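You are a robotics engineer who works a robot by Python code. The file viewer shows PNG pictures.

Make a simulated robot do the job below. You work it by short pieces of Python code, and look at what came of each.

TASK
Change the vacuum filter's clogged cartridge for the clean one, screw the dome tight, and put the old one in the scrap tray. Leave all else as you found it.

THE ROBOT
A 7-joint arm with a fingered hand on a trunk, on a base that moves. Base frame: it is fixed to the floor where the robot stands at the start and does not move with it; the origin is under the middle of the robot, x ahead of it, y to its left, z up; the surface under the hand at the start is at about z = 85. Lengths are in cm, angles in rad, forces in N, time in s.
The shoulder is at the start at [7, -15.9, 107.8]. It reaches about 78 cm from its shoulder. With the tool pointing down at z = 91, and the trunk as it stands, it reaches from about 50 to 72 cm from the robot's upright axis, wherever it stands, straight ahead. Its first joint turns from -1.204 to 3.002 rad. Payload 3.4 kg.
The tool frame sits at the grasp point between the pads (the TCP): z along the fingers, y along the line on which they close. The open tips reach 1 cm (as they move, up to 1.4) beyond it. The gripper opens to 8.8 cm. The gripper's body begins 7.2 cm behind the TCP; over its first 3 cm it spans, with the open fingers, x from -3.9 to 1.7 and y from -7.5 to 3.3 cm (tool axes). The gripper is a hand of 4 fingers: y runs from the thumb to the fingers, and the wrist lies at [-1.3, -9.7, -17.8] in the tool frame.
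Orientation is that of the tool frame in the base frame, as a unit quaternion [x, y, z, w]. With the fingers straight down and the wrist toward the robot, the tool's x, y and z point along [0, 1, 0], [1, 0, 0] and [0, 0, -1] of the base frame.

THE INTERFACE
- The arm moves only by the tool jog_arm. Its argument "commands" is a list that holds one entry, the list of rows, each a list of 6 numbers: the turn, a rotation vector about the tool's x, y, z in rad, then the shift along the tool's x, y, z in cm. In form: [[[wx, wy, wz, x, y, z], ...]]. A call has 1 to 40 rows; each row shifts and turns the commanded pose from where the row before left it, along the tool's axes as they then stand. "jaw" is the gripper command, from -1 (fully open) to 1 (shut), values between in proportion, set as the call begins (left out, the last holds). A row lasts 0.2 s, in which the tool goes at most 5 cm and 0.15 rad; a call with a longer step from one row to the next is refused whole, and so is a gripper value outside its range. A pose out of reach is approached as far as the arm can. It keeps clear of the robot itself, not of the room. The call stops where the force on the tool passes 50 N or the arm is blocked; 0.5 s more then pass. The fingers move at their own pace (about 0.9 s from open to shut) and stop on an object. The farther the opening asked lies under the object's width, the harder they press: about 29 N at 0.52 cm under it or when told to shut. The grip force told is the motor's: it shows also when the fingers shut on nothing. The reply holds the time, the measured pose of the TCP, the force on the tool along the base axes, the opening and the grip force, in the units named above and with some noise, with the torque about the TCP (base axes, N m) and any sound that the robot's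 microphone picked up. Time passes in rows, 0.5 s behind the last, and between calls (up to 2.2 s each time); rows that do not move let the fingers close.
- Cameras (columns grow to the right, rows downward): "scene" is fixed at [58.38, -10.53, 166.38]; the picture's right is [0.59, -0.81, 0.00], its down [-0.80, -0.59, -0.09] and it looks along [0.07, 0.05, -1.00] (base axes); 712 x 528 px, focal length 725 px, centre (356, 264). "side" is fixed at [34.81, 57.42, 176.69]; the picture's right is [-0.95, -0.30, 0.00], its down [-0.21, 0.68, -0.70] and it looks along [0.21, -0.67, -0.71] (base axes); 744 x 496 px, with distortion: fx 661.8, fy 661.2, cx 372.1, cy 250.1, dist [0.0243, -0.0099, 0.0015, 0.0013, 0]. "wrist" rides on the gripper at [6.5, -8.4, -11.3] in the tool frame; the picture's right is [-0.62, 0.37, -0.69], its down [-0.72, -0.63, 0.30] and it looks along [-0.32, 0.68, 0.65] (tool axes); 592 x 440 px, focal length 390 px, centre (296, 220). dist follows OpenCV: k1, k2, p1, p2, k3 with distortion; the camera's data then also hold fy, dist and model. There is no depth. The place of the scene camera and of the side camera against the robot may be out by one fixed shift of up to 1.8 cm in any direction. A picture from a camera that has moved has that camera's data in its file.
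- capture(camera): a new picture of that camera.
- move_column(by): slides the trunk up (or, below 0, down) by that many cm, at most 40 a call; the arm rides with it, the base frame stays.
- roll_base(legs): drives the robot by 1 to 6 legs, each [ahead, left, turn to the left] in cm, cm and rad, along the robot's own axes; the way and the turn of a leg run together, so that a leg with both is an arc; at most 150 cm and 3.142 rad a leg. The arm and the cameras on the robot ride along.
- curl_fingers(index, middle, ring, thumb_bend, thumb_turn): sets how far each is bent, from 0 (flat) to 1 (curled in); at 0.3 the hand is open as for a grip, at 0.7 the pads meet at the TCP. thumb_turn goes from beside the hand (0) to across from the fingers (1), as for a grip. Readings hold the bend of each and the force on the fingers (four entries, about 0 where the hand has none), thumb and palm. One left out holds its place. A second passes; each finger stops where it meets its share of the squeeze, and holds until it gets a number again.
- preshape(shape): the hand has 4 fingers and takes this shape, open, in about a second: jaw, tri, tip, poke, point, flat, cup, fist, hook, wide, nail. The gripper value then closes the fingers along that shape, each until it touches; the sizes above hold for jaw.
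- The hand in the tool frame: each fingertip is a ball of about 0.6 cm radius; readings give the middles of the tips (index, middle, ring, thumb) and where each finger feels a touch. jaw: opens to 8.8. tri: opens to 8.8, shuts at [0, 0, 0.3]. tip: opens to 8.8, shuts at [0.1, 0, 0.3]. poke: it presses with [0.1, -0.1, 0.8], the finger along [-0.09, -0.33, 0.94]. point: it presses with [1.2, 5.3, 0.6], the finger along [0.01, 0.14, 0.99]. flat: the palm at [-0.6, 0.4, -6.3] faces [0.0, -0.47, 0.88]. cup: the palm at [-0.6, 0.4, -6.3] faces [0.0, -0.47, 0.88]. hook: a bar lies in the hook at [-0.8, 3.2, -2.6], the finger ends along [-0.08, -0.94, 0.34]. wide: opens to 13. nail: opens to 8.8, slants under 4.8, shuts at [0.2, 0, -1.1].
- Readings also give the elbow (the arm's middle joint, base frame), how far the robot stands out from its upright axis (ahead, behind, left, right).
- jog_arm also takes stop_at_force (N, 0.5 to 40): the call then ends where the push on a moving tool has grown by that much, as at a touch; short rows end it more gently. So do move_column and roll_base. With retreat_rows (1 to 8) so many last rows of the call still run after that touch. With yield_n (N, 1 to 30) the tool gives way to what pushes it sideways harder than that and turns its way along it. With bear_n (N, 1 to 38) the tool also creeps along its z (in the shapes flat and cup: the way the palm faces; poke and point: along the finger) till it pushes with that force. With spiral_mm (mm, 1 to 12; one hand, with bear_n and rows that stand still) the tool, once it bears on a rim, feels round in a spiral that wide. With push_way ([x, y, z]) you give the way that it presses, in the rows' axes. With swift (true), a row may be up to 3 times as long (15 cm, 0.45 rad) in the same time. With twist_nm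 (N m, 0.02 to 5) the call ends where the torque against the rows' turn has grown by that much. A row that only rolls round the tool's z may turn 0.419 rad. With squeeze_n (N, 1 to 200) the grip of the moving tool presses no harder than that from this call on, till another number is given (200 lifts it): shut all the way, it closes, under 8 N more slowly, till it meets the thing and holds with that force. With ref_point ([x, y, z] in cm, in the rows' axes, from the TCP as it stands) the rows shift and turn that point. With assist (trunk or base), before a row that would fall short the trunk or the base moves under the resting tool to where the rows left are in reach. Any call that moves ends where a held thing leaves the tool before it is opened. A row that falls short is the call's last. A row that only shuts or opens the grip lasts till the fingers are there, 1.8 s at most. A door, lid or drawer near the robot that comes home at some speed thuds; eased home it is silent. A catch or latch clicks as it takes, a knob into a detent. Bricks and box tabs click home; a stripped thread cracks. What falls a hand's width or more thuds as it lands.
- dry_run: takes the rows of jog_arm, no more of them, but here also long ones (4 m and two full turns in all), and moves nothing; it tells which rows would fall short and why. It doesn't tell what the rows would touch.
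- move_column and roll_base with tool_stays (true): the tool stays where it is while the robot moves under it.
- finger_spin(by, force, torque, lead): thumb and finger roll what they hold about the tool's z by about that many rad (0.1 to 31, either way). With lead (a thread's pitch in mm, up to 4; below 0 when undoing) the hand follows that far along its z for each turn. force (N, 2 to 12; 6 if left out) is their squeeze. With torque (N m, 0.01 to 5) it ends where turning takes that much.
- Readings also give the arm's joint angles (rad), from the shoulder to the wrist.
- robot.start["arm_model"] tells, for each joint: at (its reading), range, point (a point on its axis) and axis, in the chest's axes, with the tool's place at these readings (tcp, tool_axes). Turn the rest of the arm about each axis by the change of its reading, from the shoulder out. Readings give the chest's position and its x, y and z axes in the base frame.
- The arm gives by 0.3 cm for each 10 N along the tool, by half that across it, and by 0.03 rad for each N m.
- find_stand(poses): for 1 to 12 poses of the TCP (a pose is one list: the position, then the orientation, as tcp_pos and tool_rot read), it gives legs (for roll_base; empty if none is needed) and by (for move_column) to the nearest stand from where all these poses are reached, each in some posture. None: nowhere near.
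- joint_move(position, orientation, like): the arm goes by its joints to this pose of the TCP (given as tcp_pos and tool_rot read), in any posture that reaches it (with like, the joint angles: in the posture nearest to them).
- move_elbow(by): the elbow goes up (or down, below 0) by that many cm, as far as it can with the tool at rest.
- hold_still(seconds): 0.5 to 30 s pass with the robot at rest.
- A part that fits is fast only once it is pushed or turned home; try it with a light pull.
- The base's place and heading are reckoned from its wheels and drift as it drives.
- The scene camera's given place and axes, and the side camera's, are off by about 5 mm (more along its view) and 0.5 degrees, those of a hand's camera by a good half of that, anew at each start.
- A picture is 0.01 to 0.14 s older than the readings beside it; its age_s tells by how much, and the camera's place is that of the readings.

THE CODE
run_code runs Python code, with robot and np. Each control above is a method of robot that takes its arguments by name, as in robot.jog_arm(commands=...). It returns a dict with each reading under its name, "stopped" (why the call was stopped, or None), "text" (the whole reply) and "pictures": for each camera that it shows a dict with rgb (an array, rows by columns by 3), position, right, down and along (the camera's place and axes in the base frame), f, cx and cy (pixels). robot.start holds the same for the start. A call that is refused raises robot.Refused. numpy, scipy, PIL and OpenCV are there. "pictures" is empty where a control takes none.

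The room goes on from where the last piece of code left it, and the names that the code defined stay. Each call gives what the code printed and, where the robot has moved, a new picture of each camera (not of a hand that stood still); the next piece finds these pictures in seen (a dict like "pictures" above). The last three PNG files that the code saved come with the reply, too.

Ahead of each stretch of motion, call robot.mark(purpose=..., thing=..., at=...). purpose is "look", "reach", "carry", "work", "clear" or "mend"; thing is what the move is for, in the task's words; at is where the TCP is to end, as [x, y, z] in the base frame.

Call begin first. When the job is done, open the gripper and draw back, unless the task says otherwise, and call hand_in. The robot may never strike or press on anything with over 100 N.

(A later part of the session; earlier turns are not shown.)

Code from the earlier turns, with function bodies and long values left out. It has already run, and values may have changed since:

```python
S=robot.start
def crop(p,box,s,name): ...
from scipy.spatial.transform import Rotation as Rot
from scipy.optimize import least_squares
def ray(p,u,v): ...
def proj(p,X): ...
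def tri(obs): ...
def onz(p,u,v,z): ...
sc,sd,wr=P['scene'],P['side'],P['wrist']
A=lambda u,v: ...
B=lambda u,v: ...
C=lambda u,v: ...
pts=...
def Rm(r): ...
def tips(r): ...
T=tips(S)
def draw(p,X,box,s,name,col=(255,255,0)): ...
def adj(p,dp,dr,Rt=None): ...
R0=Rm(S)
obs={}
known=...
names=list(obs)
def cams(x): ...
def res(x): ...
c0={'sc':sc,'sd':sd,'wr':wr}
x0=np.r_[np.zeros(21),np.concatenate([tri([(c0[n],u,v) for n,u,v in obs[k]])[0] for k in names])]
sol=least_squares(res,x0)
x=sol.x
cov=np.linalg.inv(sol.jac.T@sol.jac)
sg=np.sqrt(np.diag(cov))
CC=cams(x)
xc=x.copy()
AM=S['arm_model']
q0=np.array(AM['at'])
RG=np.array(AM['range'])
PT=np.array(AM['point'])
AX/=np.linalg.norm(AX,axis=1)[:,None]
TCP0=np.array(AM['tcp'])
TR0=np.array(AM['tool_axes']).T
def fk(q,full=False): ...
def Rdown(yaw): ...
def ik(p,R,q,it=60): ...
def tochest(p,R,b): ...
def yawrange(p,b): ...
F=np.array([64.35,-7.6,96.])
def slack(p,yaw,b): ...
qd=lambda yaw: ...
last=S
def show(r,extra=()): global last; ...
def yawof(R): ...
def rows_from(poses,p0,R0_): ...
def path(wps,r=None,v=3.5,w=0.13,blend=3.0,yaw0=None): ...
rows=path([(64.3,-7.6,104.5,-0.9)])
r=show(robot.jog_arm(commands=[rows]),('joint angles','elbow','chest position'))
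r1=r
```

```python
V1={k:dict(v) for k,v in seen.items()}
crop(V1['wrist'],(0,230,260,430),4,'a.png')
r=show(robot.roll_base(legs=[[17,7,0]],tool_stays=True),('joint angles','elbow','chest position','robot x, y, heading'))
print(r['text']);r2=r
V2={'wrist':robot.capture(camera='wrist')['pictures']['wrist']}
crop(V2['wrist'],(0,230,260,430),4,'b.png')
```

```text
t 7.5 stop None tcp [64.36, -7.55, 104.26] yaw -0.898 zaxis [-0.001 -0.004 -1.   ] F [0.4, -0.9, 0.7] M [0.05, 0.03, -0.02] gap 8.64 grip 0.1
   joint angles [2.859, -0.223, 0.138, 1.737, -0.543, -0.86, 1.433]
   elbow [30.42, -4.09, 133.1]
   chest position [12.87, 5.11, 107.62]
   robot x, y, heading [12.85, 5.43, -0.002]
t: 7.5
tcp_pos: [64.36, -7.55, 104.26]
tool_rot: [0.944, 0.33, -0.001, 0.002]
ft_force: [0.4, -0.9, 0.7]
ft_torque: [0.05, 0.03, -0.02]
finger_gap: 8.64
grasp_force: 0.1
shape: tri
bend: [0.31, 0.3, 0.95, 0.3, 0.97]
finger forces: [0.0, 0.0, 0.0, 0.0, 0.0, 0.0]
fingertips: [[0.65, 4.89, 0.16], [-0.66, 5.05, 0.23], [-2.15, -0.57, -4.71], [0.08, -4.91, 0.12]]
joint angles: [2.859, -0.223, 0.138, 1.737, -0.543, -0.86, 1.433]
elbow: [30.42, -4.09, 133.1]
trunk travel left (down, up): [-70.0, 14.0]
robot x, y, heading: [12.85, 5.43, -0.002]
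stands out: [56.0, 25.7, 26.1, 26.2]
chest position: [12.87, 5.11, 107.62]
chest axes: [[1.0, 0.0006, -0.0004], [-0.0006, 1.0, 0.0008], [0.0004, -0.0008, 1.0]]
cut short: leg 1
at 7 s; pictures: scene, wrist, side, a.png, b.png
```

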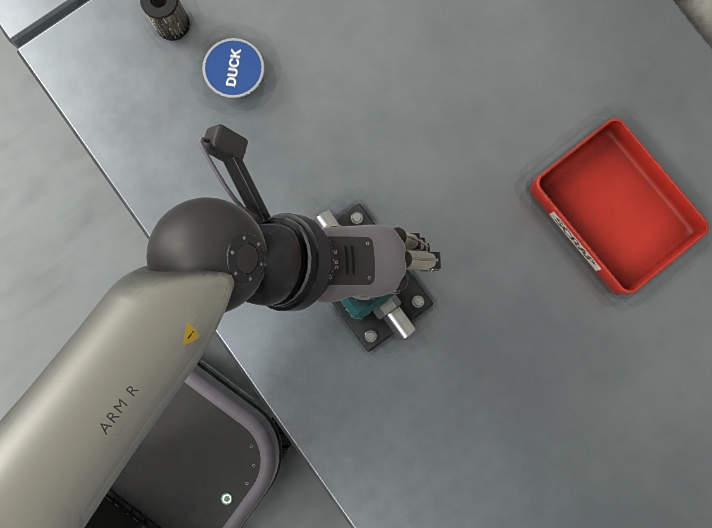

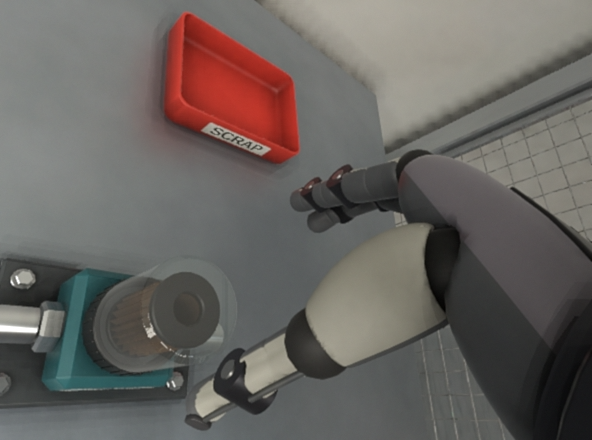

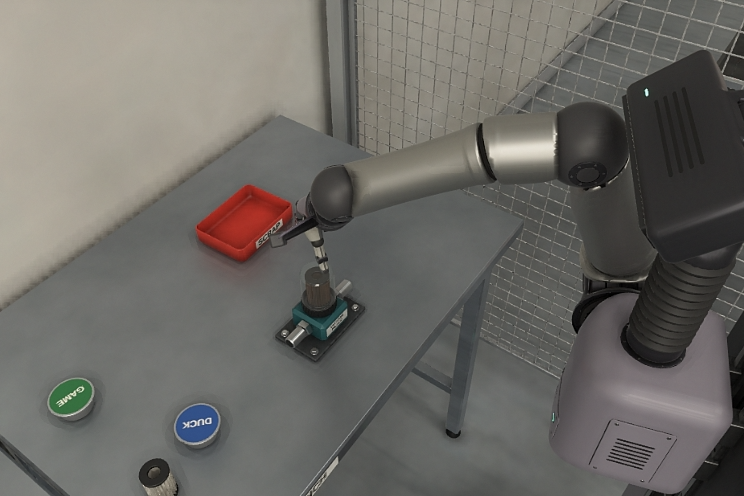

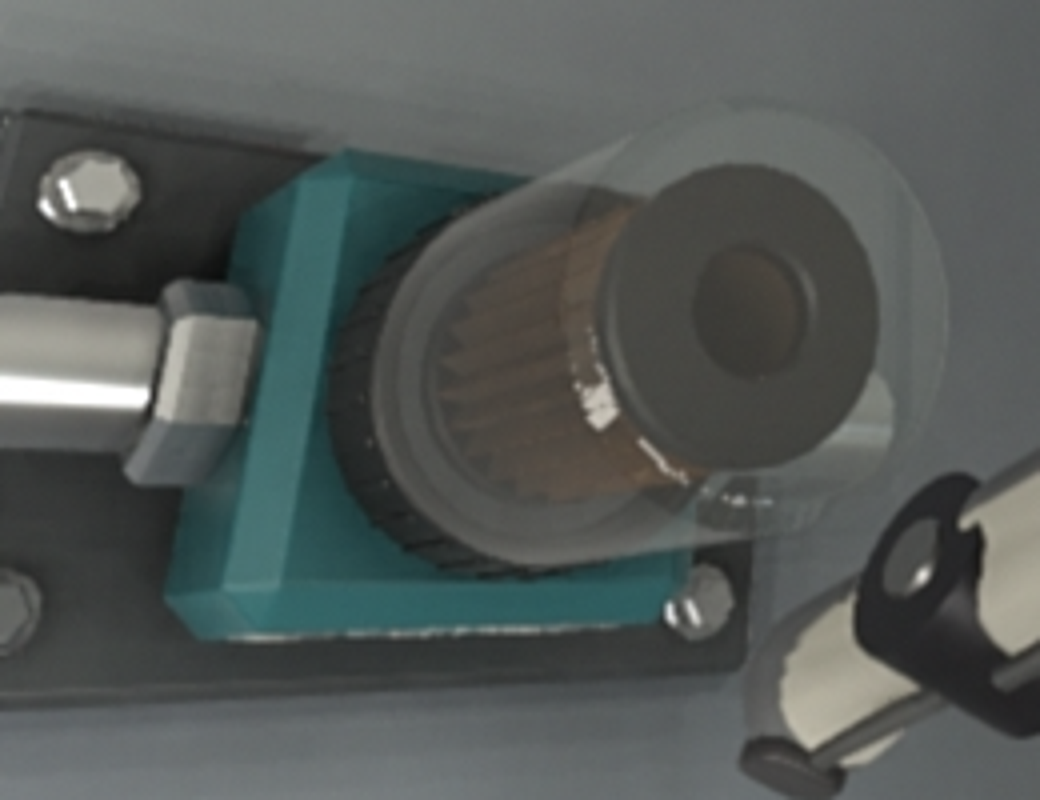

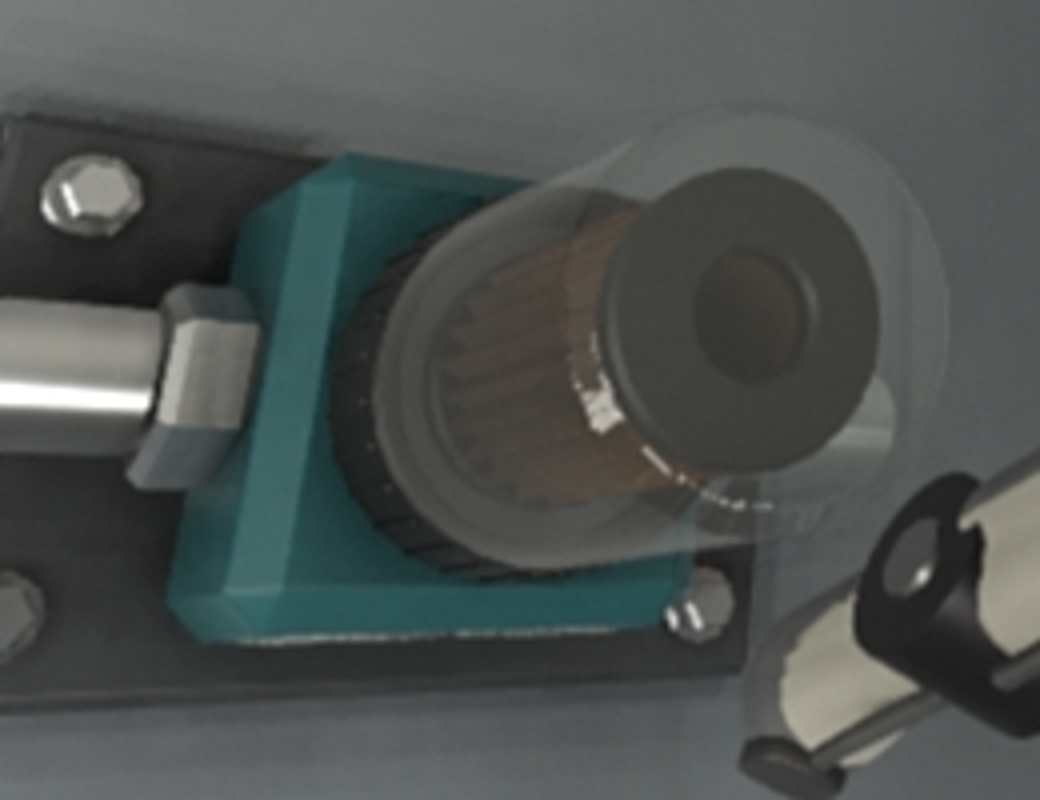

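```python
D=lambda u,v:(u/4,230+v/4)
W1=V1['wrist'];Rw1=Rm(r1)
obs['cart top'].append(('w1',*D(750,311)))
obs['bolt far-left'].append(('w1',*D(99,186)))
obs['bolt near-right'].append(('w1',*D(706,600)))
obs['body corner'].append(('w1',*D(254,582)))
obs['plate far-left'].append(('w1',*D(22,111)))
obs['plate near-right'].append(('w1',*D(744,668)))
def cams(x):
    return {'sc':adj(sc,x[0:3]+x[18:21],x[3:6]),'sd':adj(sd,x[6:9]+x[18:21],x[9:12]),'wr':adj(wr,x[12:15],x[15:18],R0),'w1':adj(W1,x[12:15],x[15:18],Rw1)}
sol=least_squares(res,xc,loss='soft_l1');x=sol.x
print(sol.cost,x[:21].reshape(-1,3))
cov=np.linalg.inv(sol.jac.T@sol.jac);sg=np.sqrt(np.diag(cov))
for i,k in enumerate(names): print(k,x[21+3*i:24+3*i],sg[21+3*i:24+3*i])
CC=cams(x);xc=x.copy()
def wcam(p,r=None): return adj(p,xc[12:15],xc[15:18],Rm(r or last))
def circ(c,rad,n=60): 
    t=np.linspace(0,2*np.pi,n,endpoint=False);return np.c_[c[0]+rad*np.cos(t),c[1]+rad*np.sin(t),np.full(n,c[2])]
ct=x[21+3*names.index('cart top'):][:3].copy()
X=np.r_[circ(ct,1.85),circ(ct+[0,0,.8],2.5),circ([ct[0],ct[1],91.3],2.8)]
draw(wcam(V2['wrist']),X,(0,230,260,430),4,'a.png')
draw(CC['wr'],X,(120,190,360,390),4,'b.png')
draw(CC['sd'],X,(280,250,360,330),10,'c.png')
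for y in(-3.1,-2.4,-1.8):
    rows=rows_from([(np.array([64.3,-7.6,96.5]),Rdown(-.9))]+[(np.array([64.3,-7.6,96.5]),Rdown(a)) for a in np.linspace(-.9,y,6)[1:]]+[(np.array([64.3,-7.6,96.5]),Rdown(a)) for a in np.arange(y+.3,3.2,.3)],last['tcp_pos'],Rm(last))
    print(y,len(rows),robot.dry_run(commands=[rows])['text'])
```

```text
15.0172372094729 [[ 0.076  0.045 -0.172]
 [-0.002  0.    -0.003]
 [ 0.02  -0.009 -0.084]
 [ 0.002  0.008 -0.004]
 [-0.165 -0.313 -0.625]
 [ 0.005 -0.002  0.   ]
 [ 0.51   0.203 -0.683]]
bolt near-left [62.869 -1.243 86.06 ] [0.09  0.096 0.196]
bolt far-left [68.966 -3.236 86.057] [0.102 0.091 0.196]
bolt near-right [ 59.361 -12.107  86.06 ] [0.059 0.061 0.195]
plate near-left [62.154  0.282 85.707] [0.087 0.099 0.202]
cart top [64.244 -7.62  97.476] [0.061 0.066 0.128]
body corner [62.363 -3.742 89.431] [0.067 0.08  0.176]
duck [74.096 17.423 88.027] [0.177 0.2   0.295]
clean top [74.709 27.095 91.262] [0.207 0.249 0.323]
plate far-left [70.43  -2.445 85.715] [0.11  0.095 0.204]
plate near-right [ 57.855 -12.832  85.719] [0.072 0.076 0.205]
-3.1 26 every row is in reach
fingertips at the last pose, as now bent (base frame): [[59.4, -7.1, 96.4], [59.6, -5.7, 96.3], [65.4, -5.7, 101.3], [69.2, -8.7, 96.5]]
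-2.4 24 every row is in reach
fingertips at the last pose, as now bent (base frame): [[59.4, -7.6, 96.4], [59.5, -6.2, 96.3], [65.2, -5.6, 101.3], [69.3, -8.2, 96.5]]
-1.8 22 every row is in reach
fingertips at the last pose, as now bent (base frame): [[59.4, -7.6, 96.4], [59.5, -6.2, 96.3], [65.2, -5.6, 101.3], [69.3, -8.2, 96.5]]
at 7 s; pictures: scene, wrist, side, a.png, b.png, c.png
```

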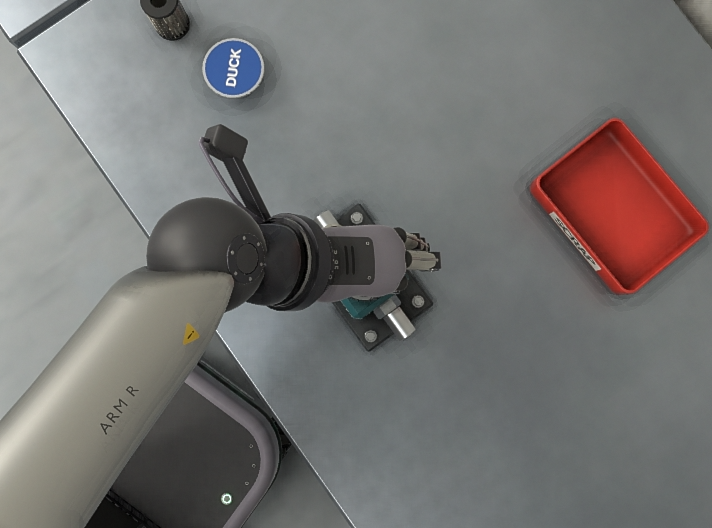

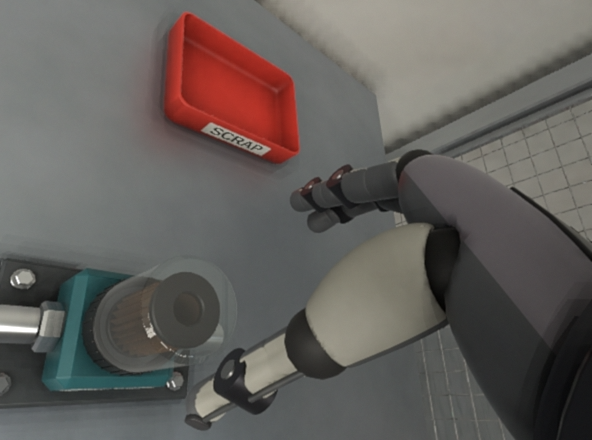

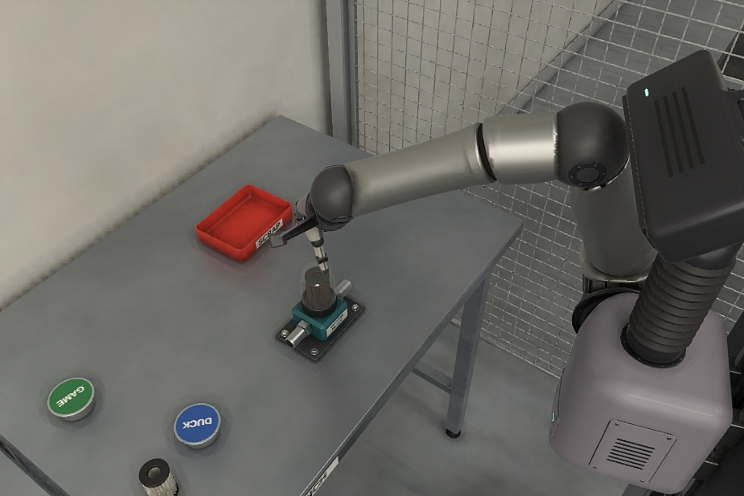

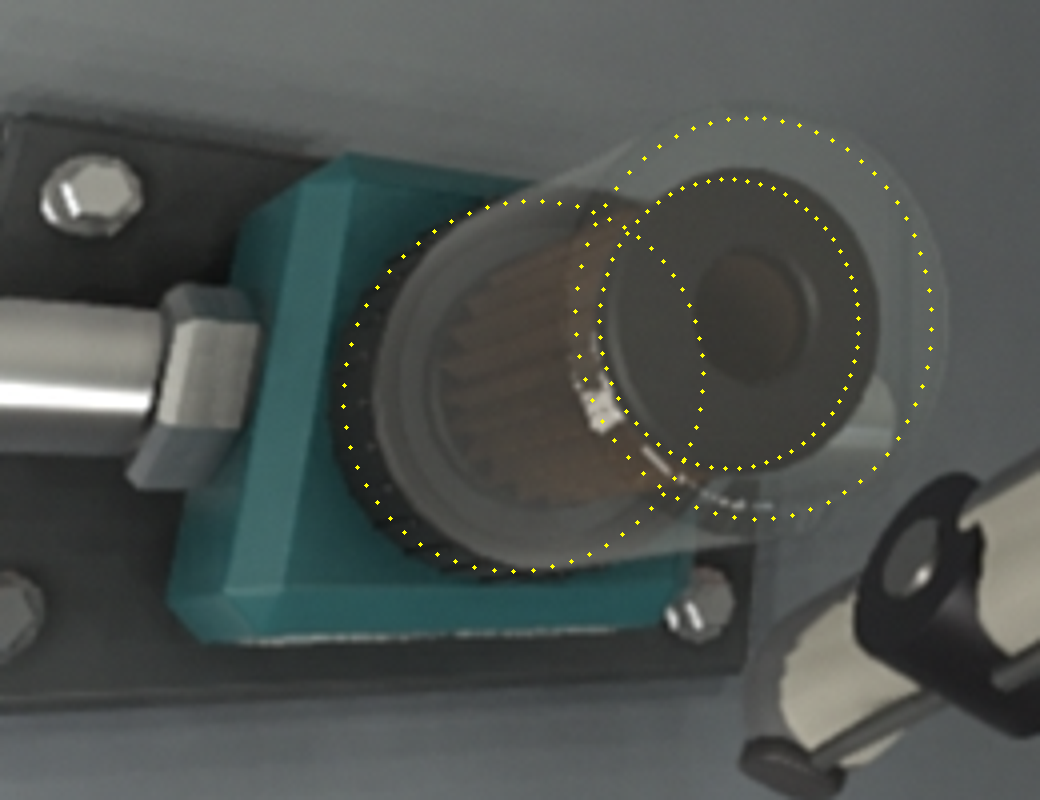

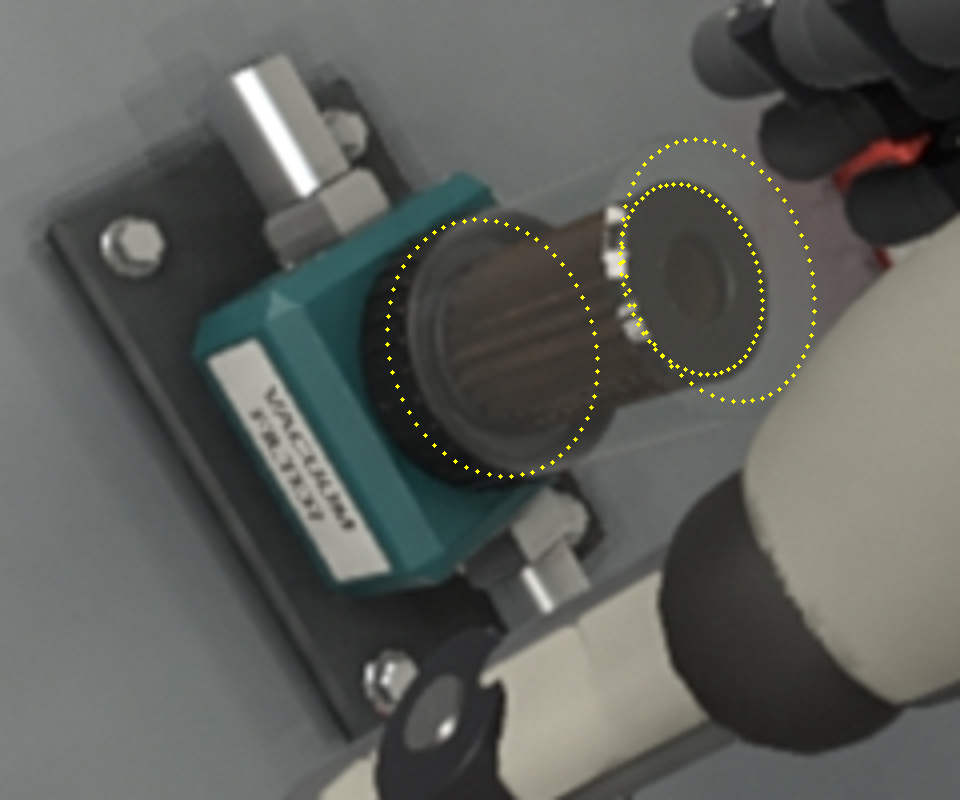

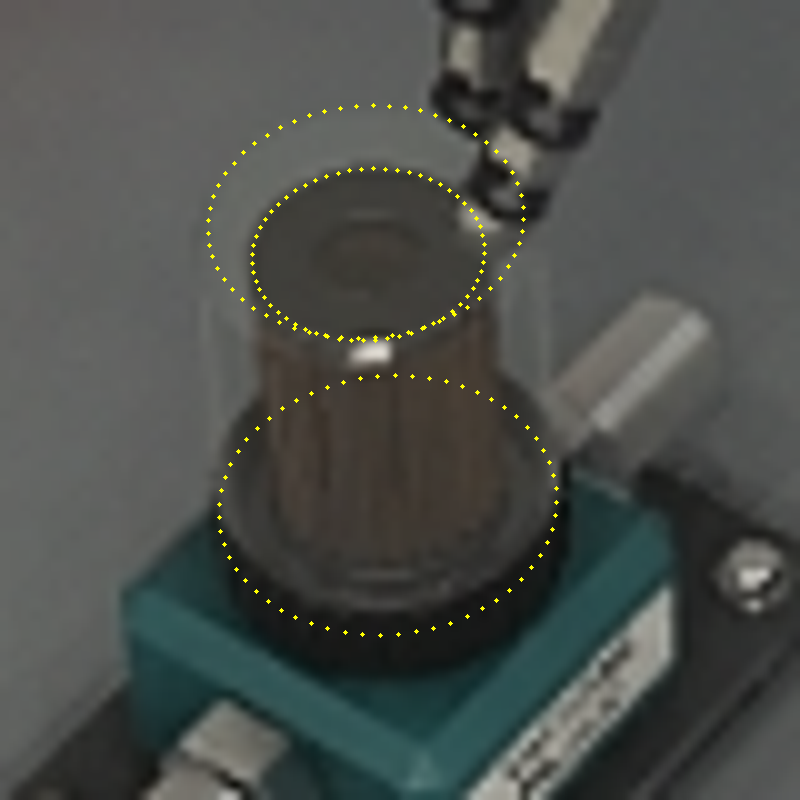

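```python
crop(seen['side'],(270,180,370,300),8,'a.png')
im=seen['wrist']['rgb'].astype(float)
p=dict(seen['wrist']);p['rgb']=np.clip(255*(im/255)**0.6,0,255).astype(np.uint8)
pc=wcam(p)
Rl=Rm(last);tp=np.array(last['tcp_pos'])
X=np.array([[-2.15,y,z] for y in(-1,0,1,2,3) for z in(-1,-2,-3)]+[[-2.15,-.57,-4.71]])@Rl.T+tp
draw(pc,X,(270,130,500,330),4.5,'b.png')
print(proj(pc,X))
```

```text
[[307.321 332.754]
 [326.291 329.776]
 [347.058 326.516]
 [315.976 312.418]
 [334.476 308.694]
 [354.646 304.634]
 [323.923 293.746]
 [341.963 289.409]
 [361.559 284.697]
 [331.245 276.543]
 [348.838 271.7  ]
 [367.884 266.457]
 [338.013 260.641]
 [355.173 255.382]
 [373.693 249.706]
 [390.265 309.806]]
at 7 s; pictures: a.png, b.png
```

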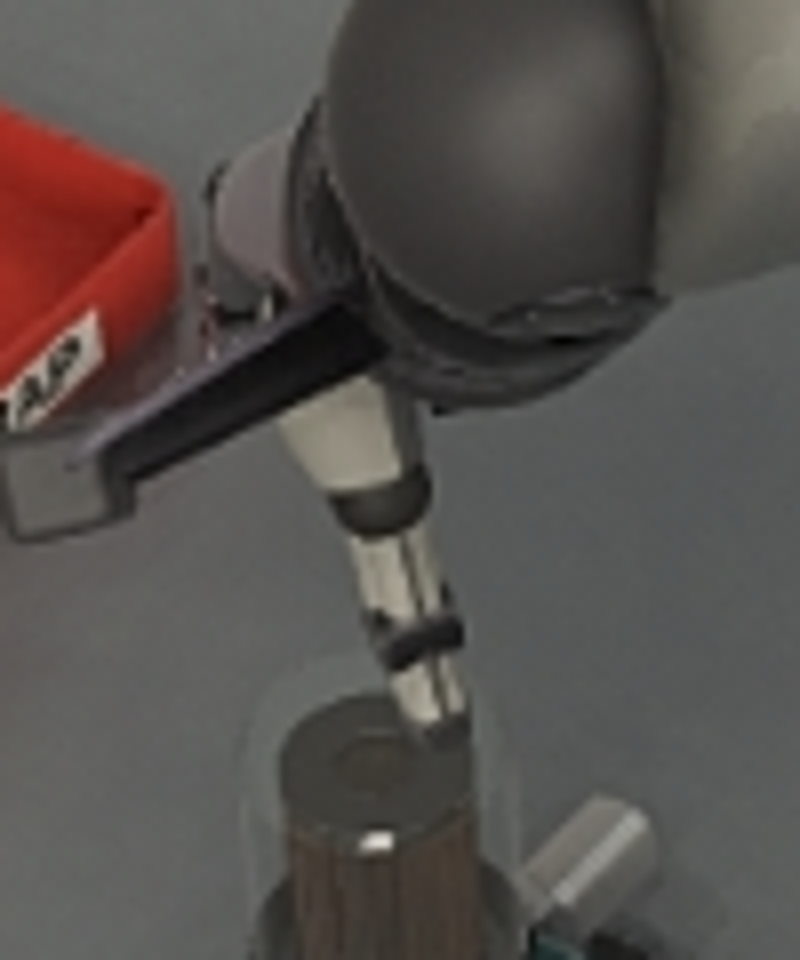

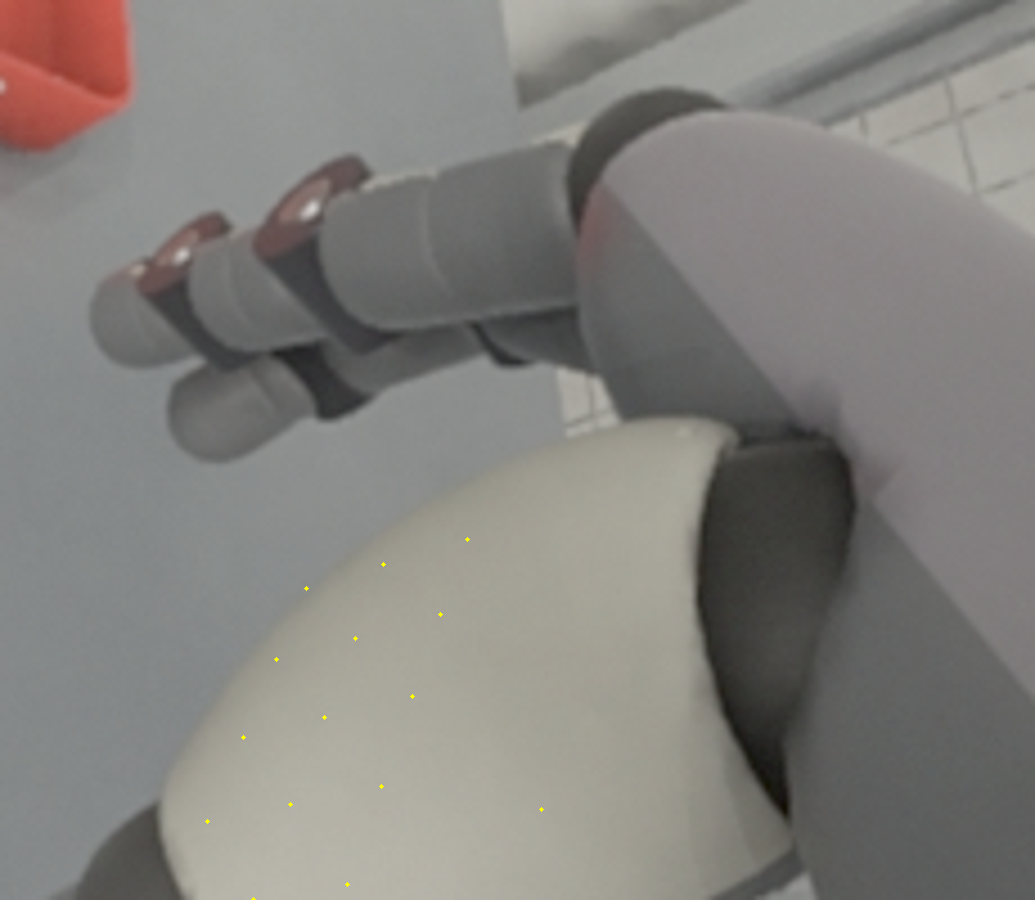

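```python
Fc=np.array([64.22,-7.68])
rows=path([(Fc[0],Fc[1],96.5,-2.2)],w=0.14)
r=show(robot.jog_arm(commands=[rows],stop_at_force=5),('joint angles','finger forces','fingertips'))
V3=r['pictures']['wrist'];r3=r
if r['stopped'] is None:
    r=show(robot.jog_arm(commands=[[[0]*6]*3],jaw=1),('finger forces','fingertips','bend'))
    print(r['text']);print(tips(r))
```

```text
t 11.2 stop None tcp [64.21, -7.72, 96.8] yaw -2.199 zaxis [-0.002  0.007 -1.   ] F [-0.2, 0.5, 0.3] M [-0.02, 0.0, 0.0] gap 8.64 grip 0.1
   joint angles [2.33, -0.223, 0.082, 1.176, -0.325, -1.627, 2.459]
   finger forces [0.0, 0.0, 0.0, 0.0, 0.0, 0.1]
   fingertips [[0.65, 4.89, 0.16], [-0.66, 5.05, 0.23], [-2.15, -0.57, -4.71], [0.08, -4.91, 0.12]]
Traceback (most recent call last):
  File "code10", line 5, in <module>
    V3=r['pictures']['wrist'];r3=r
       ~~~~~~~~~~~~~^^^^^^^^^
KeyError: 'wrist'
at 11 s; pictures: scene, wrist, side
```

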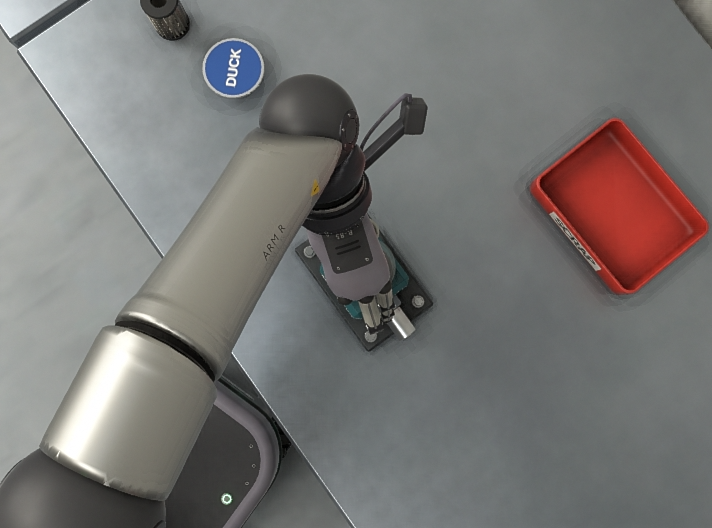

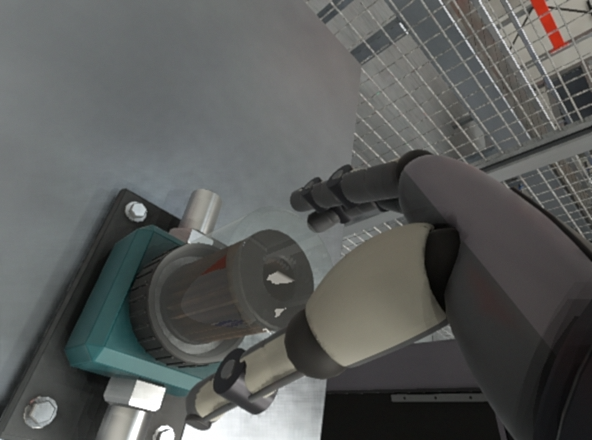

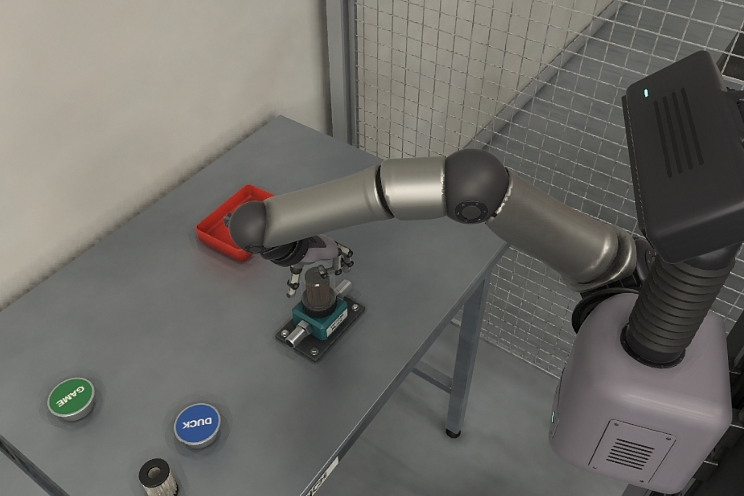

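```python
V3={k:dict(v) for k,v in seen.items()};r3=last
X=np.r_[circ([*Fc,97.48],1.9),circ([*Fc,97.6],2.7),circ([*Fc,91.6],3.0)]
draw(wcam(V3['wrist']),X,(100,180,360,400),4,'a.png')
crop(V3['wrist'],(0,170,330,440),3,'b.png')
crop(V3['side'],(270,230,370,320),9,'c.png')
```

```text
at 11 s; pictures: a.png, b.png, c.png
```

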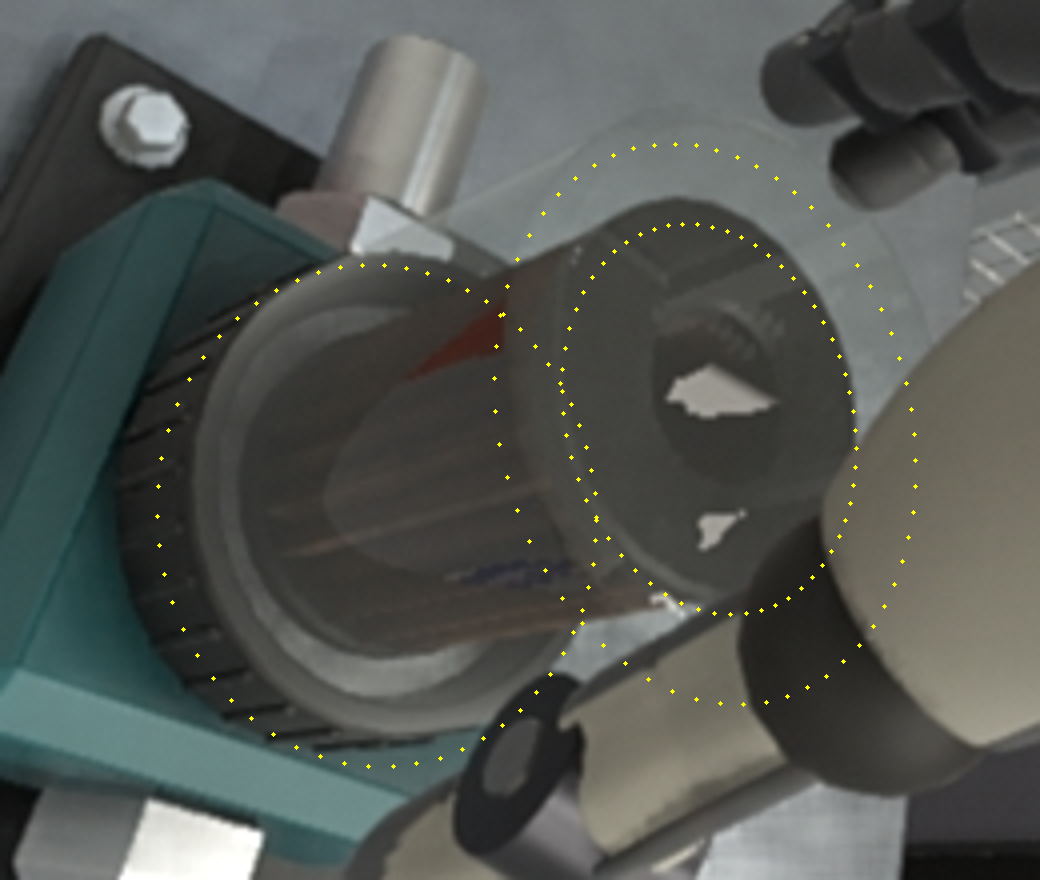

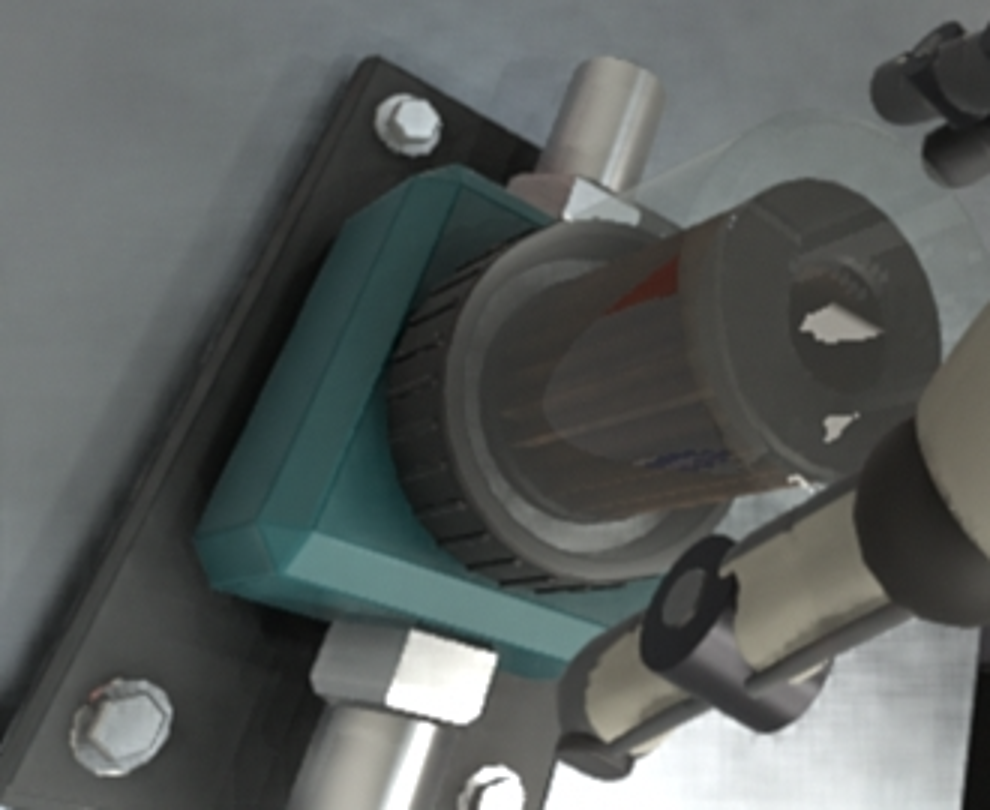

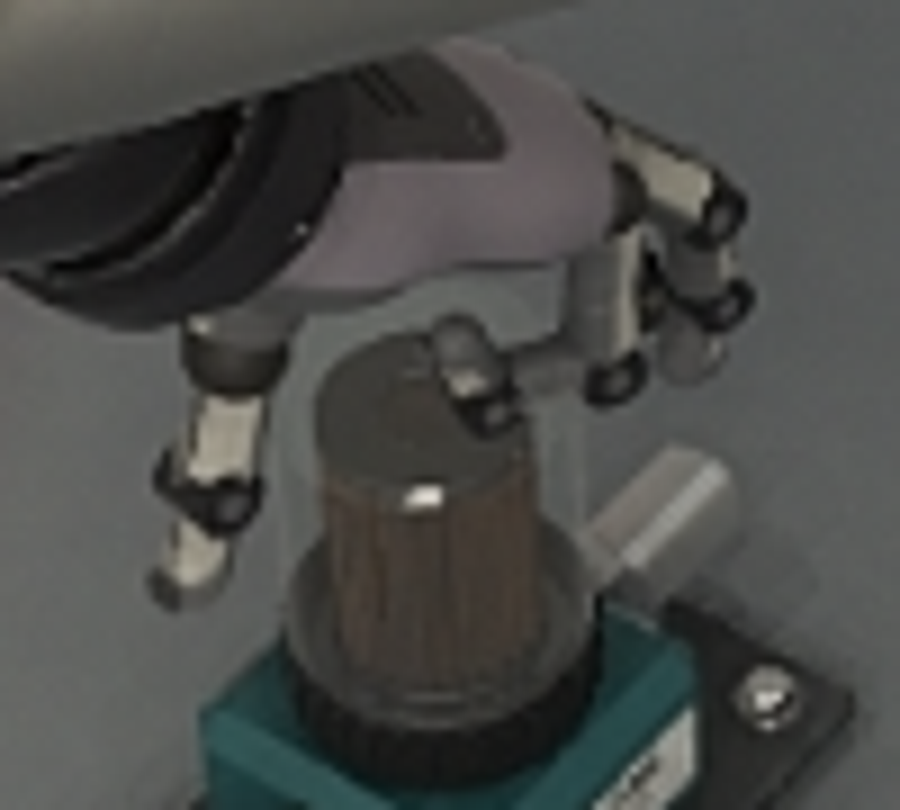

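```python
views={'w2':(V2['wrist'],Rm(r2)),'w3':(V3['wrist'],Rm(r3))}
obs['cart top']+=[('w2',*D(751,315)),('w3',279,279)]
obs['bolt far-left']+=[('w2',*D(102,190)),('w3',41.2,409.3)]
obs['bolt near-right']+=[('w2',*D(707,603))]
obs['body corner']+=[('w2',*D(256,587))]
obs['bolt near-left']+=[('w3',166.3,434.5)]
obs['bolt far-right']=[('sc',*A(690,556)[1:]),('w3',138.3,209.5)]
obs['plate far-right']=[('sc',*A(765,571)[1:]),('w3',125,189)]
names=list(obs)
NP=24
def cams(x):
    # the frame is the present (post-drive) one; the earlier pictures get a drift
    dd=np.array([x[21],x[22],x[23]])
    c={'sc':adj(sc,x[0:3]+x[18:21]+dd,x[3:6]),'sd':adj(sd,x[6:9]+x[18:21]+dd,x[9:12]),'wr':adj(wr,x[12:15]+R0.T@dd,x[15:18],R0),'w1':adj(W1,x[12:15]+Rw1.T@dd,x[15:18],Rw1)}
    for k,(p,R) in views.items(): c[k]=adj(p,x[12:15],x[15:18],R)
    return c
def res(x):
    c=cams(x);X=x[NP:].reshape(-1,3);r=[]
    for i,k in enumerate(names):
        for n,u,v in obs[k]: r+=list((proj(c[n],X[i])[0]-[u,v])/(0.6 if n in('sc','sd') else 1.2))
    for n,u,v,Xk,s in known: r+=list((proj(c[n],Xk+x[21:24])[0]-[u,v])/s/2)
    r+=list(x[0:3]/[.4,.4,.7])+list(x[3:6]/.006)+list(x[6:9]/.5)+list(x[9:12]/.006)+list(x[12:15]/.3)+list(x[15:18]/.004)+list(x[18:21]/.9)+list(x[21:24]/[.15,.15,.05])
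    for grp in('bolt','plate'):
        ix=[i for i,k in enumerate(names) if k.startswith(grp)]
        r+=list((X[ix,2]-X[ix,2].mean())/.04)
    ix=[i for i,k in enumerate(names) if k.startswith('bolt')]
    return np.array(r)
x0=np.r_[xc[:21],0,0,0,xc[21:],65.4,-14.1,86,66.1,-15.6,85.7]
sol=least_squares(res,x0,loss='soft_l1');x=sol.x
print(sol.cost,x[:NP].reshape(-1,3))
cov=np.linalg.inv(sol.jac.T@sol.jac);sg=np.sqrt(np.diag(cov))
PTS={k:x[NP+3*i:NP+3+3*i].copy() for i,k in enumerate(names)}
for i,k in enumerate(names): print(k,PTS[k],sg[NP+3*i:NP+3+3*i])
print('bolt mean',np.mean([v for k,v in PTS.items() if k.startswith('bolt')],0))
CC=cams(x);xc=x.copy()
ct=PTS['cart top']
X=np.r_[circ(ct,1.9),circ(ct+[0,0,.2],2.7),circ([*ct[:2],91.8],2.9)]
draw(wcam(V3['wrist']),X,(100,180,360,400),4,'a.png')
draw(CC['w2'],X,(0,230,260,430),4,'b.png')
```

```text
14.481383011205505 [[ 0.134  0.061 -0.149]
 [-0.002 -0.    -0.003]
 [-0.089 -0.019 -0.116]
 [ 0.002  0.006 -0.003]
 [-0.209 -0.326 -0.58 ]
 [ 0.004 -0.001 -0.   ]
 [ 0.393  0.253 -0.823]
 [ 0.016 -0.21  -0.007]]
bolt near-left [62.833 -1.487 86.048] [0.072 0.083 0.224]
bolt far-left [68.996 -3.459 86.032] [0.067 0.069 0.226]
bolt near-right [ 59.367 -12.315  86.046] [0.069 0.07  0.226]
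plate near-left [62.176  0.051 85.641] [0.08  0.087 0.237]
cart top [64.227 -7.837 97.426] [0.054 0.054 0.18 ]
body corner [62.345 -3.98  89.378] [0.065 0.079 0.249]
duck [74.1   17.184 87.947] [0.154 0.184 0.325]
clean top [74.712 26.856 91.16 ] [0.188 0.234 0.351]
plate far-left [70.451 -2.673 85.645] [0.086 0.084 0.238]
plate near-right [ 57.895 -13.072  85.646] [0.09  0.087 0.238]
bolt far-right [ 65.454 -14.277  86.05 ] [0.075 0.087 0.226]
plate far-right [ 66.206 -15.752  85.637] [0.077 0.102 0.238]
bolt mean [64.162 -7.885 86.044]
at 11 s; pictures: a.png, b.png
```

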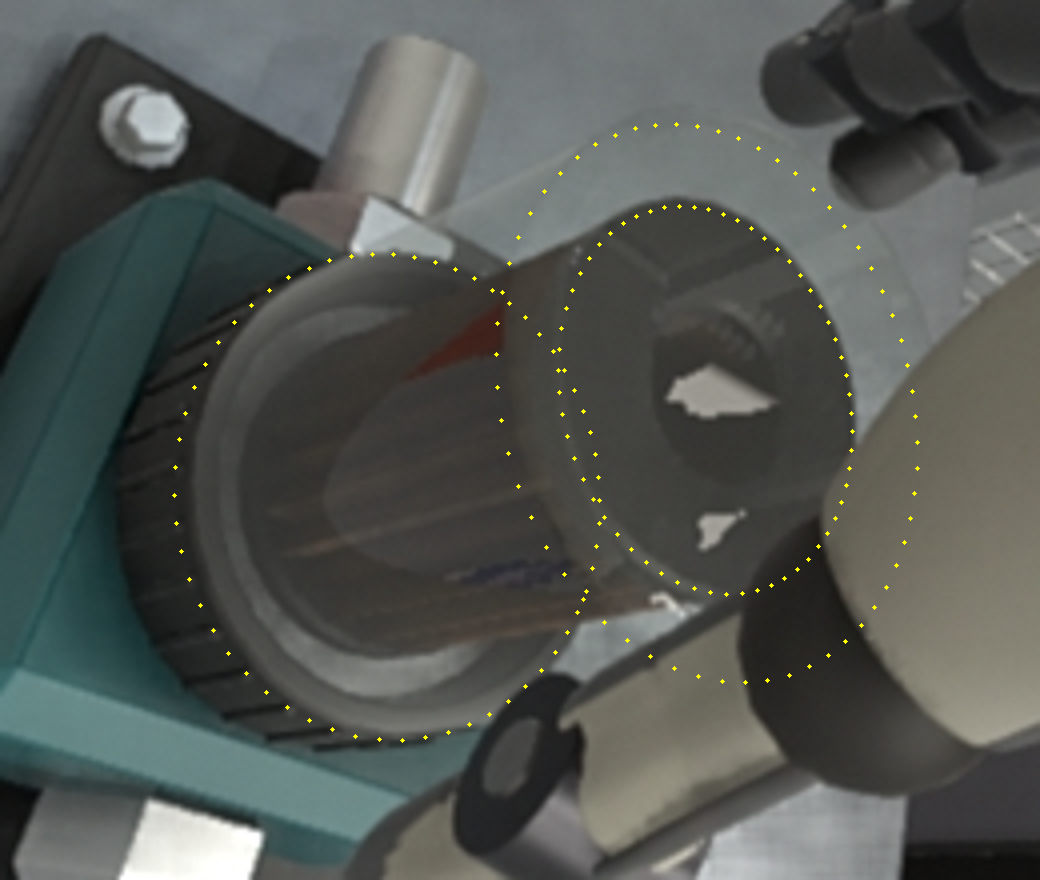

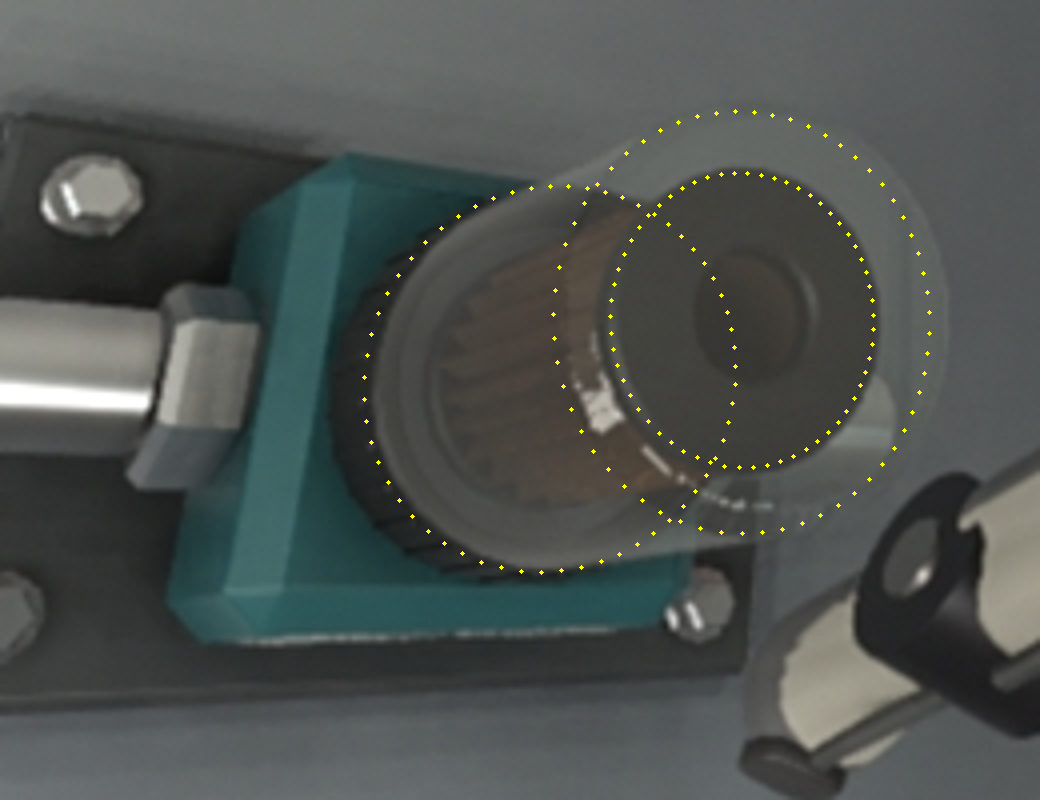

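```python
Fc=np.array([64.2,-7.85])
d=Rm(last).T@(np.array([*Fc,96.4])-last['tcp_pos'])
r=show(robot.jog_arm(commands=[[[0,0,0,*map(float,d)]]+[[0]*6]*4],jaw=1),('finger forces','fingertips','bend'))
print(r['text']);print(tips(r))
def fitc(r,idx=(0,1,3)):
    T=np.array(r['fingertips'])[list(idx),:2]
    A_=np.c_[2*T,np.ones(len(T))];s=np.linalg.lstsq(A_,(T**2).sum(1),rcond=None)[0]
    return s[:2],np.sqrt(s[2]+s[:2]@s[:2])
print(fitc(r))
```

```text
t 12.8 stop None tcp [64.17, -7.86, 96.24] yaw -2.199 zaxis [-0.002  0.007 -1.   ] F [-0.8, -0.8, -0.1] M [0.03, 0.0, 0.02] gap 5.46 grip 9.7
   finger forces [0.3, 1.3, 0.0, 0.1, 0.6, 0.1]
   fingertips [[0.72, 3.14, 0.25], [-0.81, 3.06, 0.32], [-2.15, -0.57, -4.71], [0.01, -3.79, 0.25]]
   bend [0.47, 0.48, 0.95, 0.42, 0.99]
t: 12.8
tcp_pos: [64.17, -7.86, 96.24]
tool_rot: [0.951, -0.309, -0.002, -0.003]
ft_force: [-0.8, -0.8, -0.1]
mean force: [0.03, 0.04, 0.16]
ft_torque: [0.03, 0.0, 0.02]
finger_gap: 5.46
grasp_force: 9.7
shape: tri
bend: [0.47, 0.48, 0.95, 0.42, 0.99]
finger forces: [0.3, 1.3, 0.0, 0.1, 0.6, 0.1]
fingertips: [[0.72, 3.14, 0.25], [-0.81, 3.06, 0.32], [-2.15, -0.57, -4.71], [0.01, -3.79, 0.25]]
touch: [[0.6, 2.62, 0.4], [-0.67, 2.47, 0.31], -, [-0.01, -3.13, 0.26]]
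joint angles: [2.327, -0.223, 0.079, 1.187, -0.325, -1.613, 2.461]
elbow: [41.66, -4.25, 124.11]
joints allow a turn about the tool's z of: [1.047, -5.585]
trunk travel left (down, up): [-70.0, 14.0]
robot x, y, heading: [12.84, 5.43, -0.002]
stands out: [64.5, 25.7, 26.1, 26.2]
chest position: [12.86, 5.12, 107.65]
chest axes: [[1.0, 0.0006, -0.0008], [-0.0006, 1.0, 0.0007], [0.0008, -0.0007, 1.0]]
[[ 62.906 -10.822  95.972]
 [ 61.715  -9.857  95.911]
 [ 62.775  -6.168 100.965]
 [ 66.405  -4.798  96.007]]
(array([ 0.133, -0.301]), np.float64(3.4909473516800533))
at 13 s; pictures: scene, wrist, side
```

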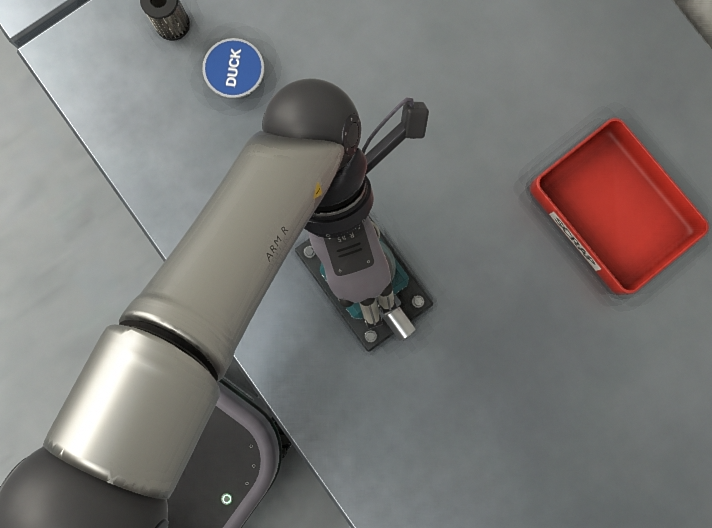

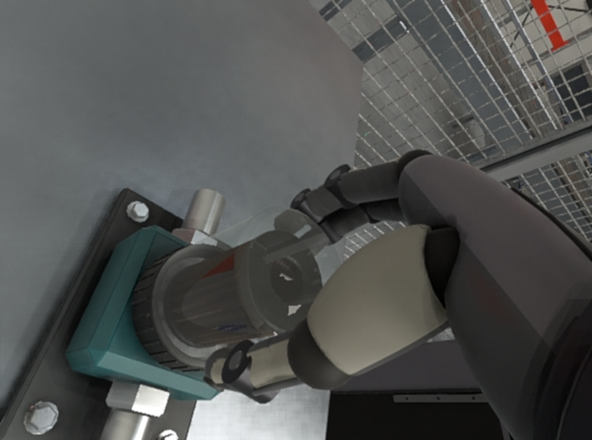

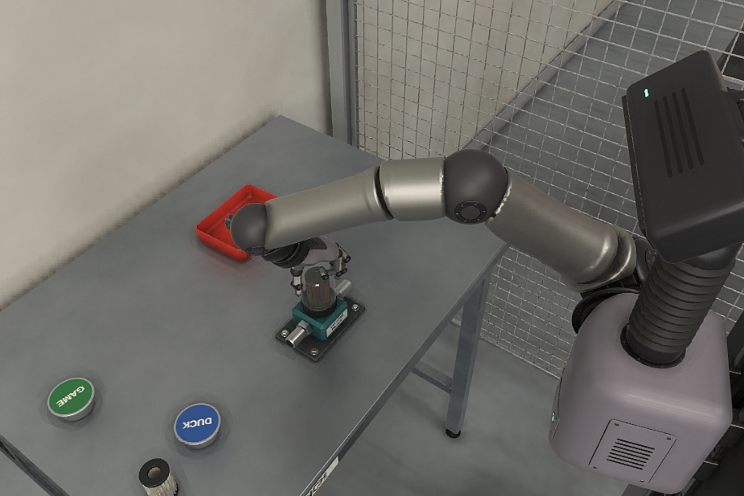

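```python
c=robot.capture(camera='wrist');print(c['text'])
r=show(robot.hold_still(seconds=0.5),('finger forces','fingertips','touch','mean force'))
print(fitc(r))
crop(c['pictures']['wrist'],(100,160,380,420),4,'a.png')
```

```text
taken
t 13.3 stop None tcp [64.12, -7.8, 96.27] yaw -2.197 zaxis [-0.001  0.009 -1.   ] F [-0.6, 1.3, 0.2] M [0.01, -0.01, 0.01] gap 4.9 grip 28.8
   finger forces [13.2, 13.0, 0.0, 0.0, 26.0, 0.0]
   fingertips [[0.79, 3.02, 0.26], [-0.65, 2.89, 0.24], [-2.12, -0.62, -4.93], [-0.08, -3.42, 0.29]]
   touch [[0.72, 2.63, 0.38], [-0.69, 2.61, 0.28], None, [0.0, -3.16, 0.2]]
   mean force [0.01, 0.21, 0.11]
(array([ 0.355, -0.2  ]), np.float64(3.2492499182816674))
at 13 s; pictures: scene, wrist, side, a.png
```

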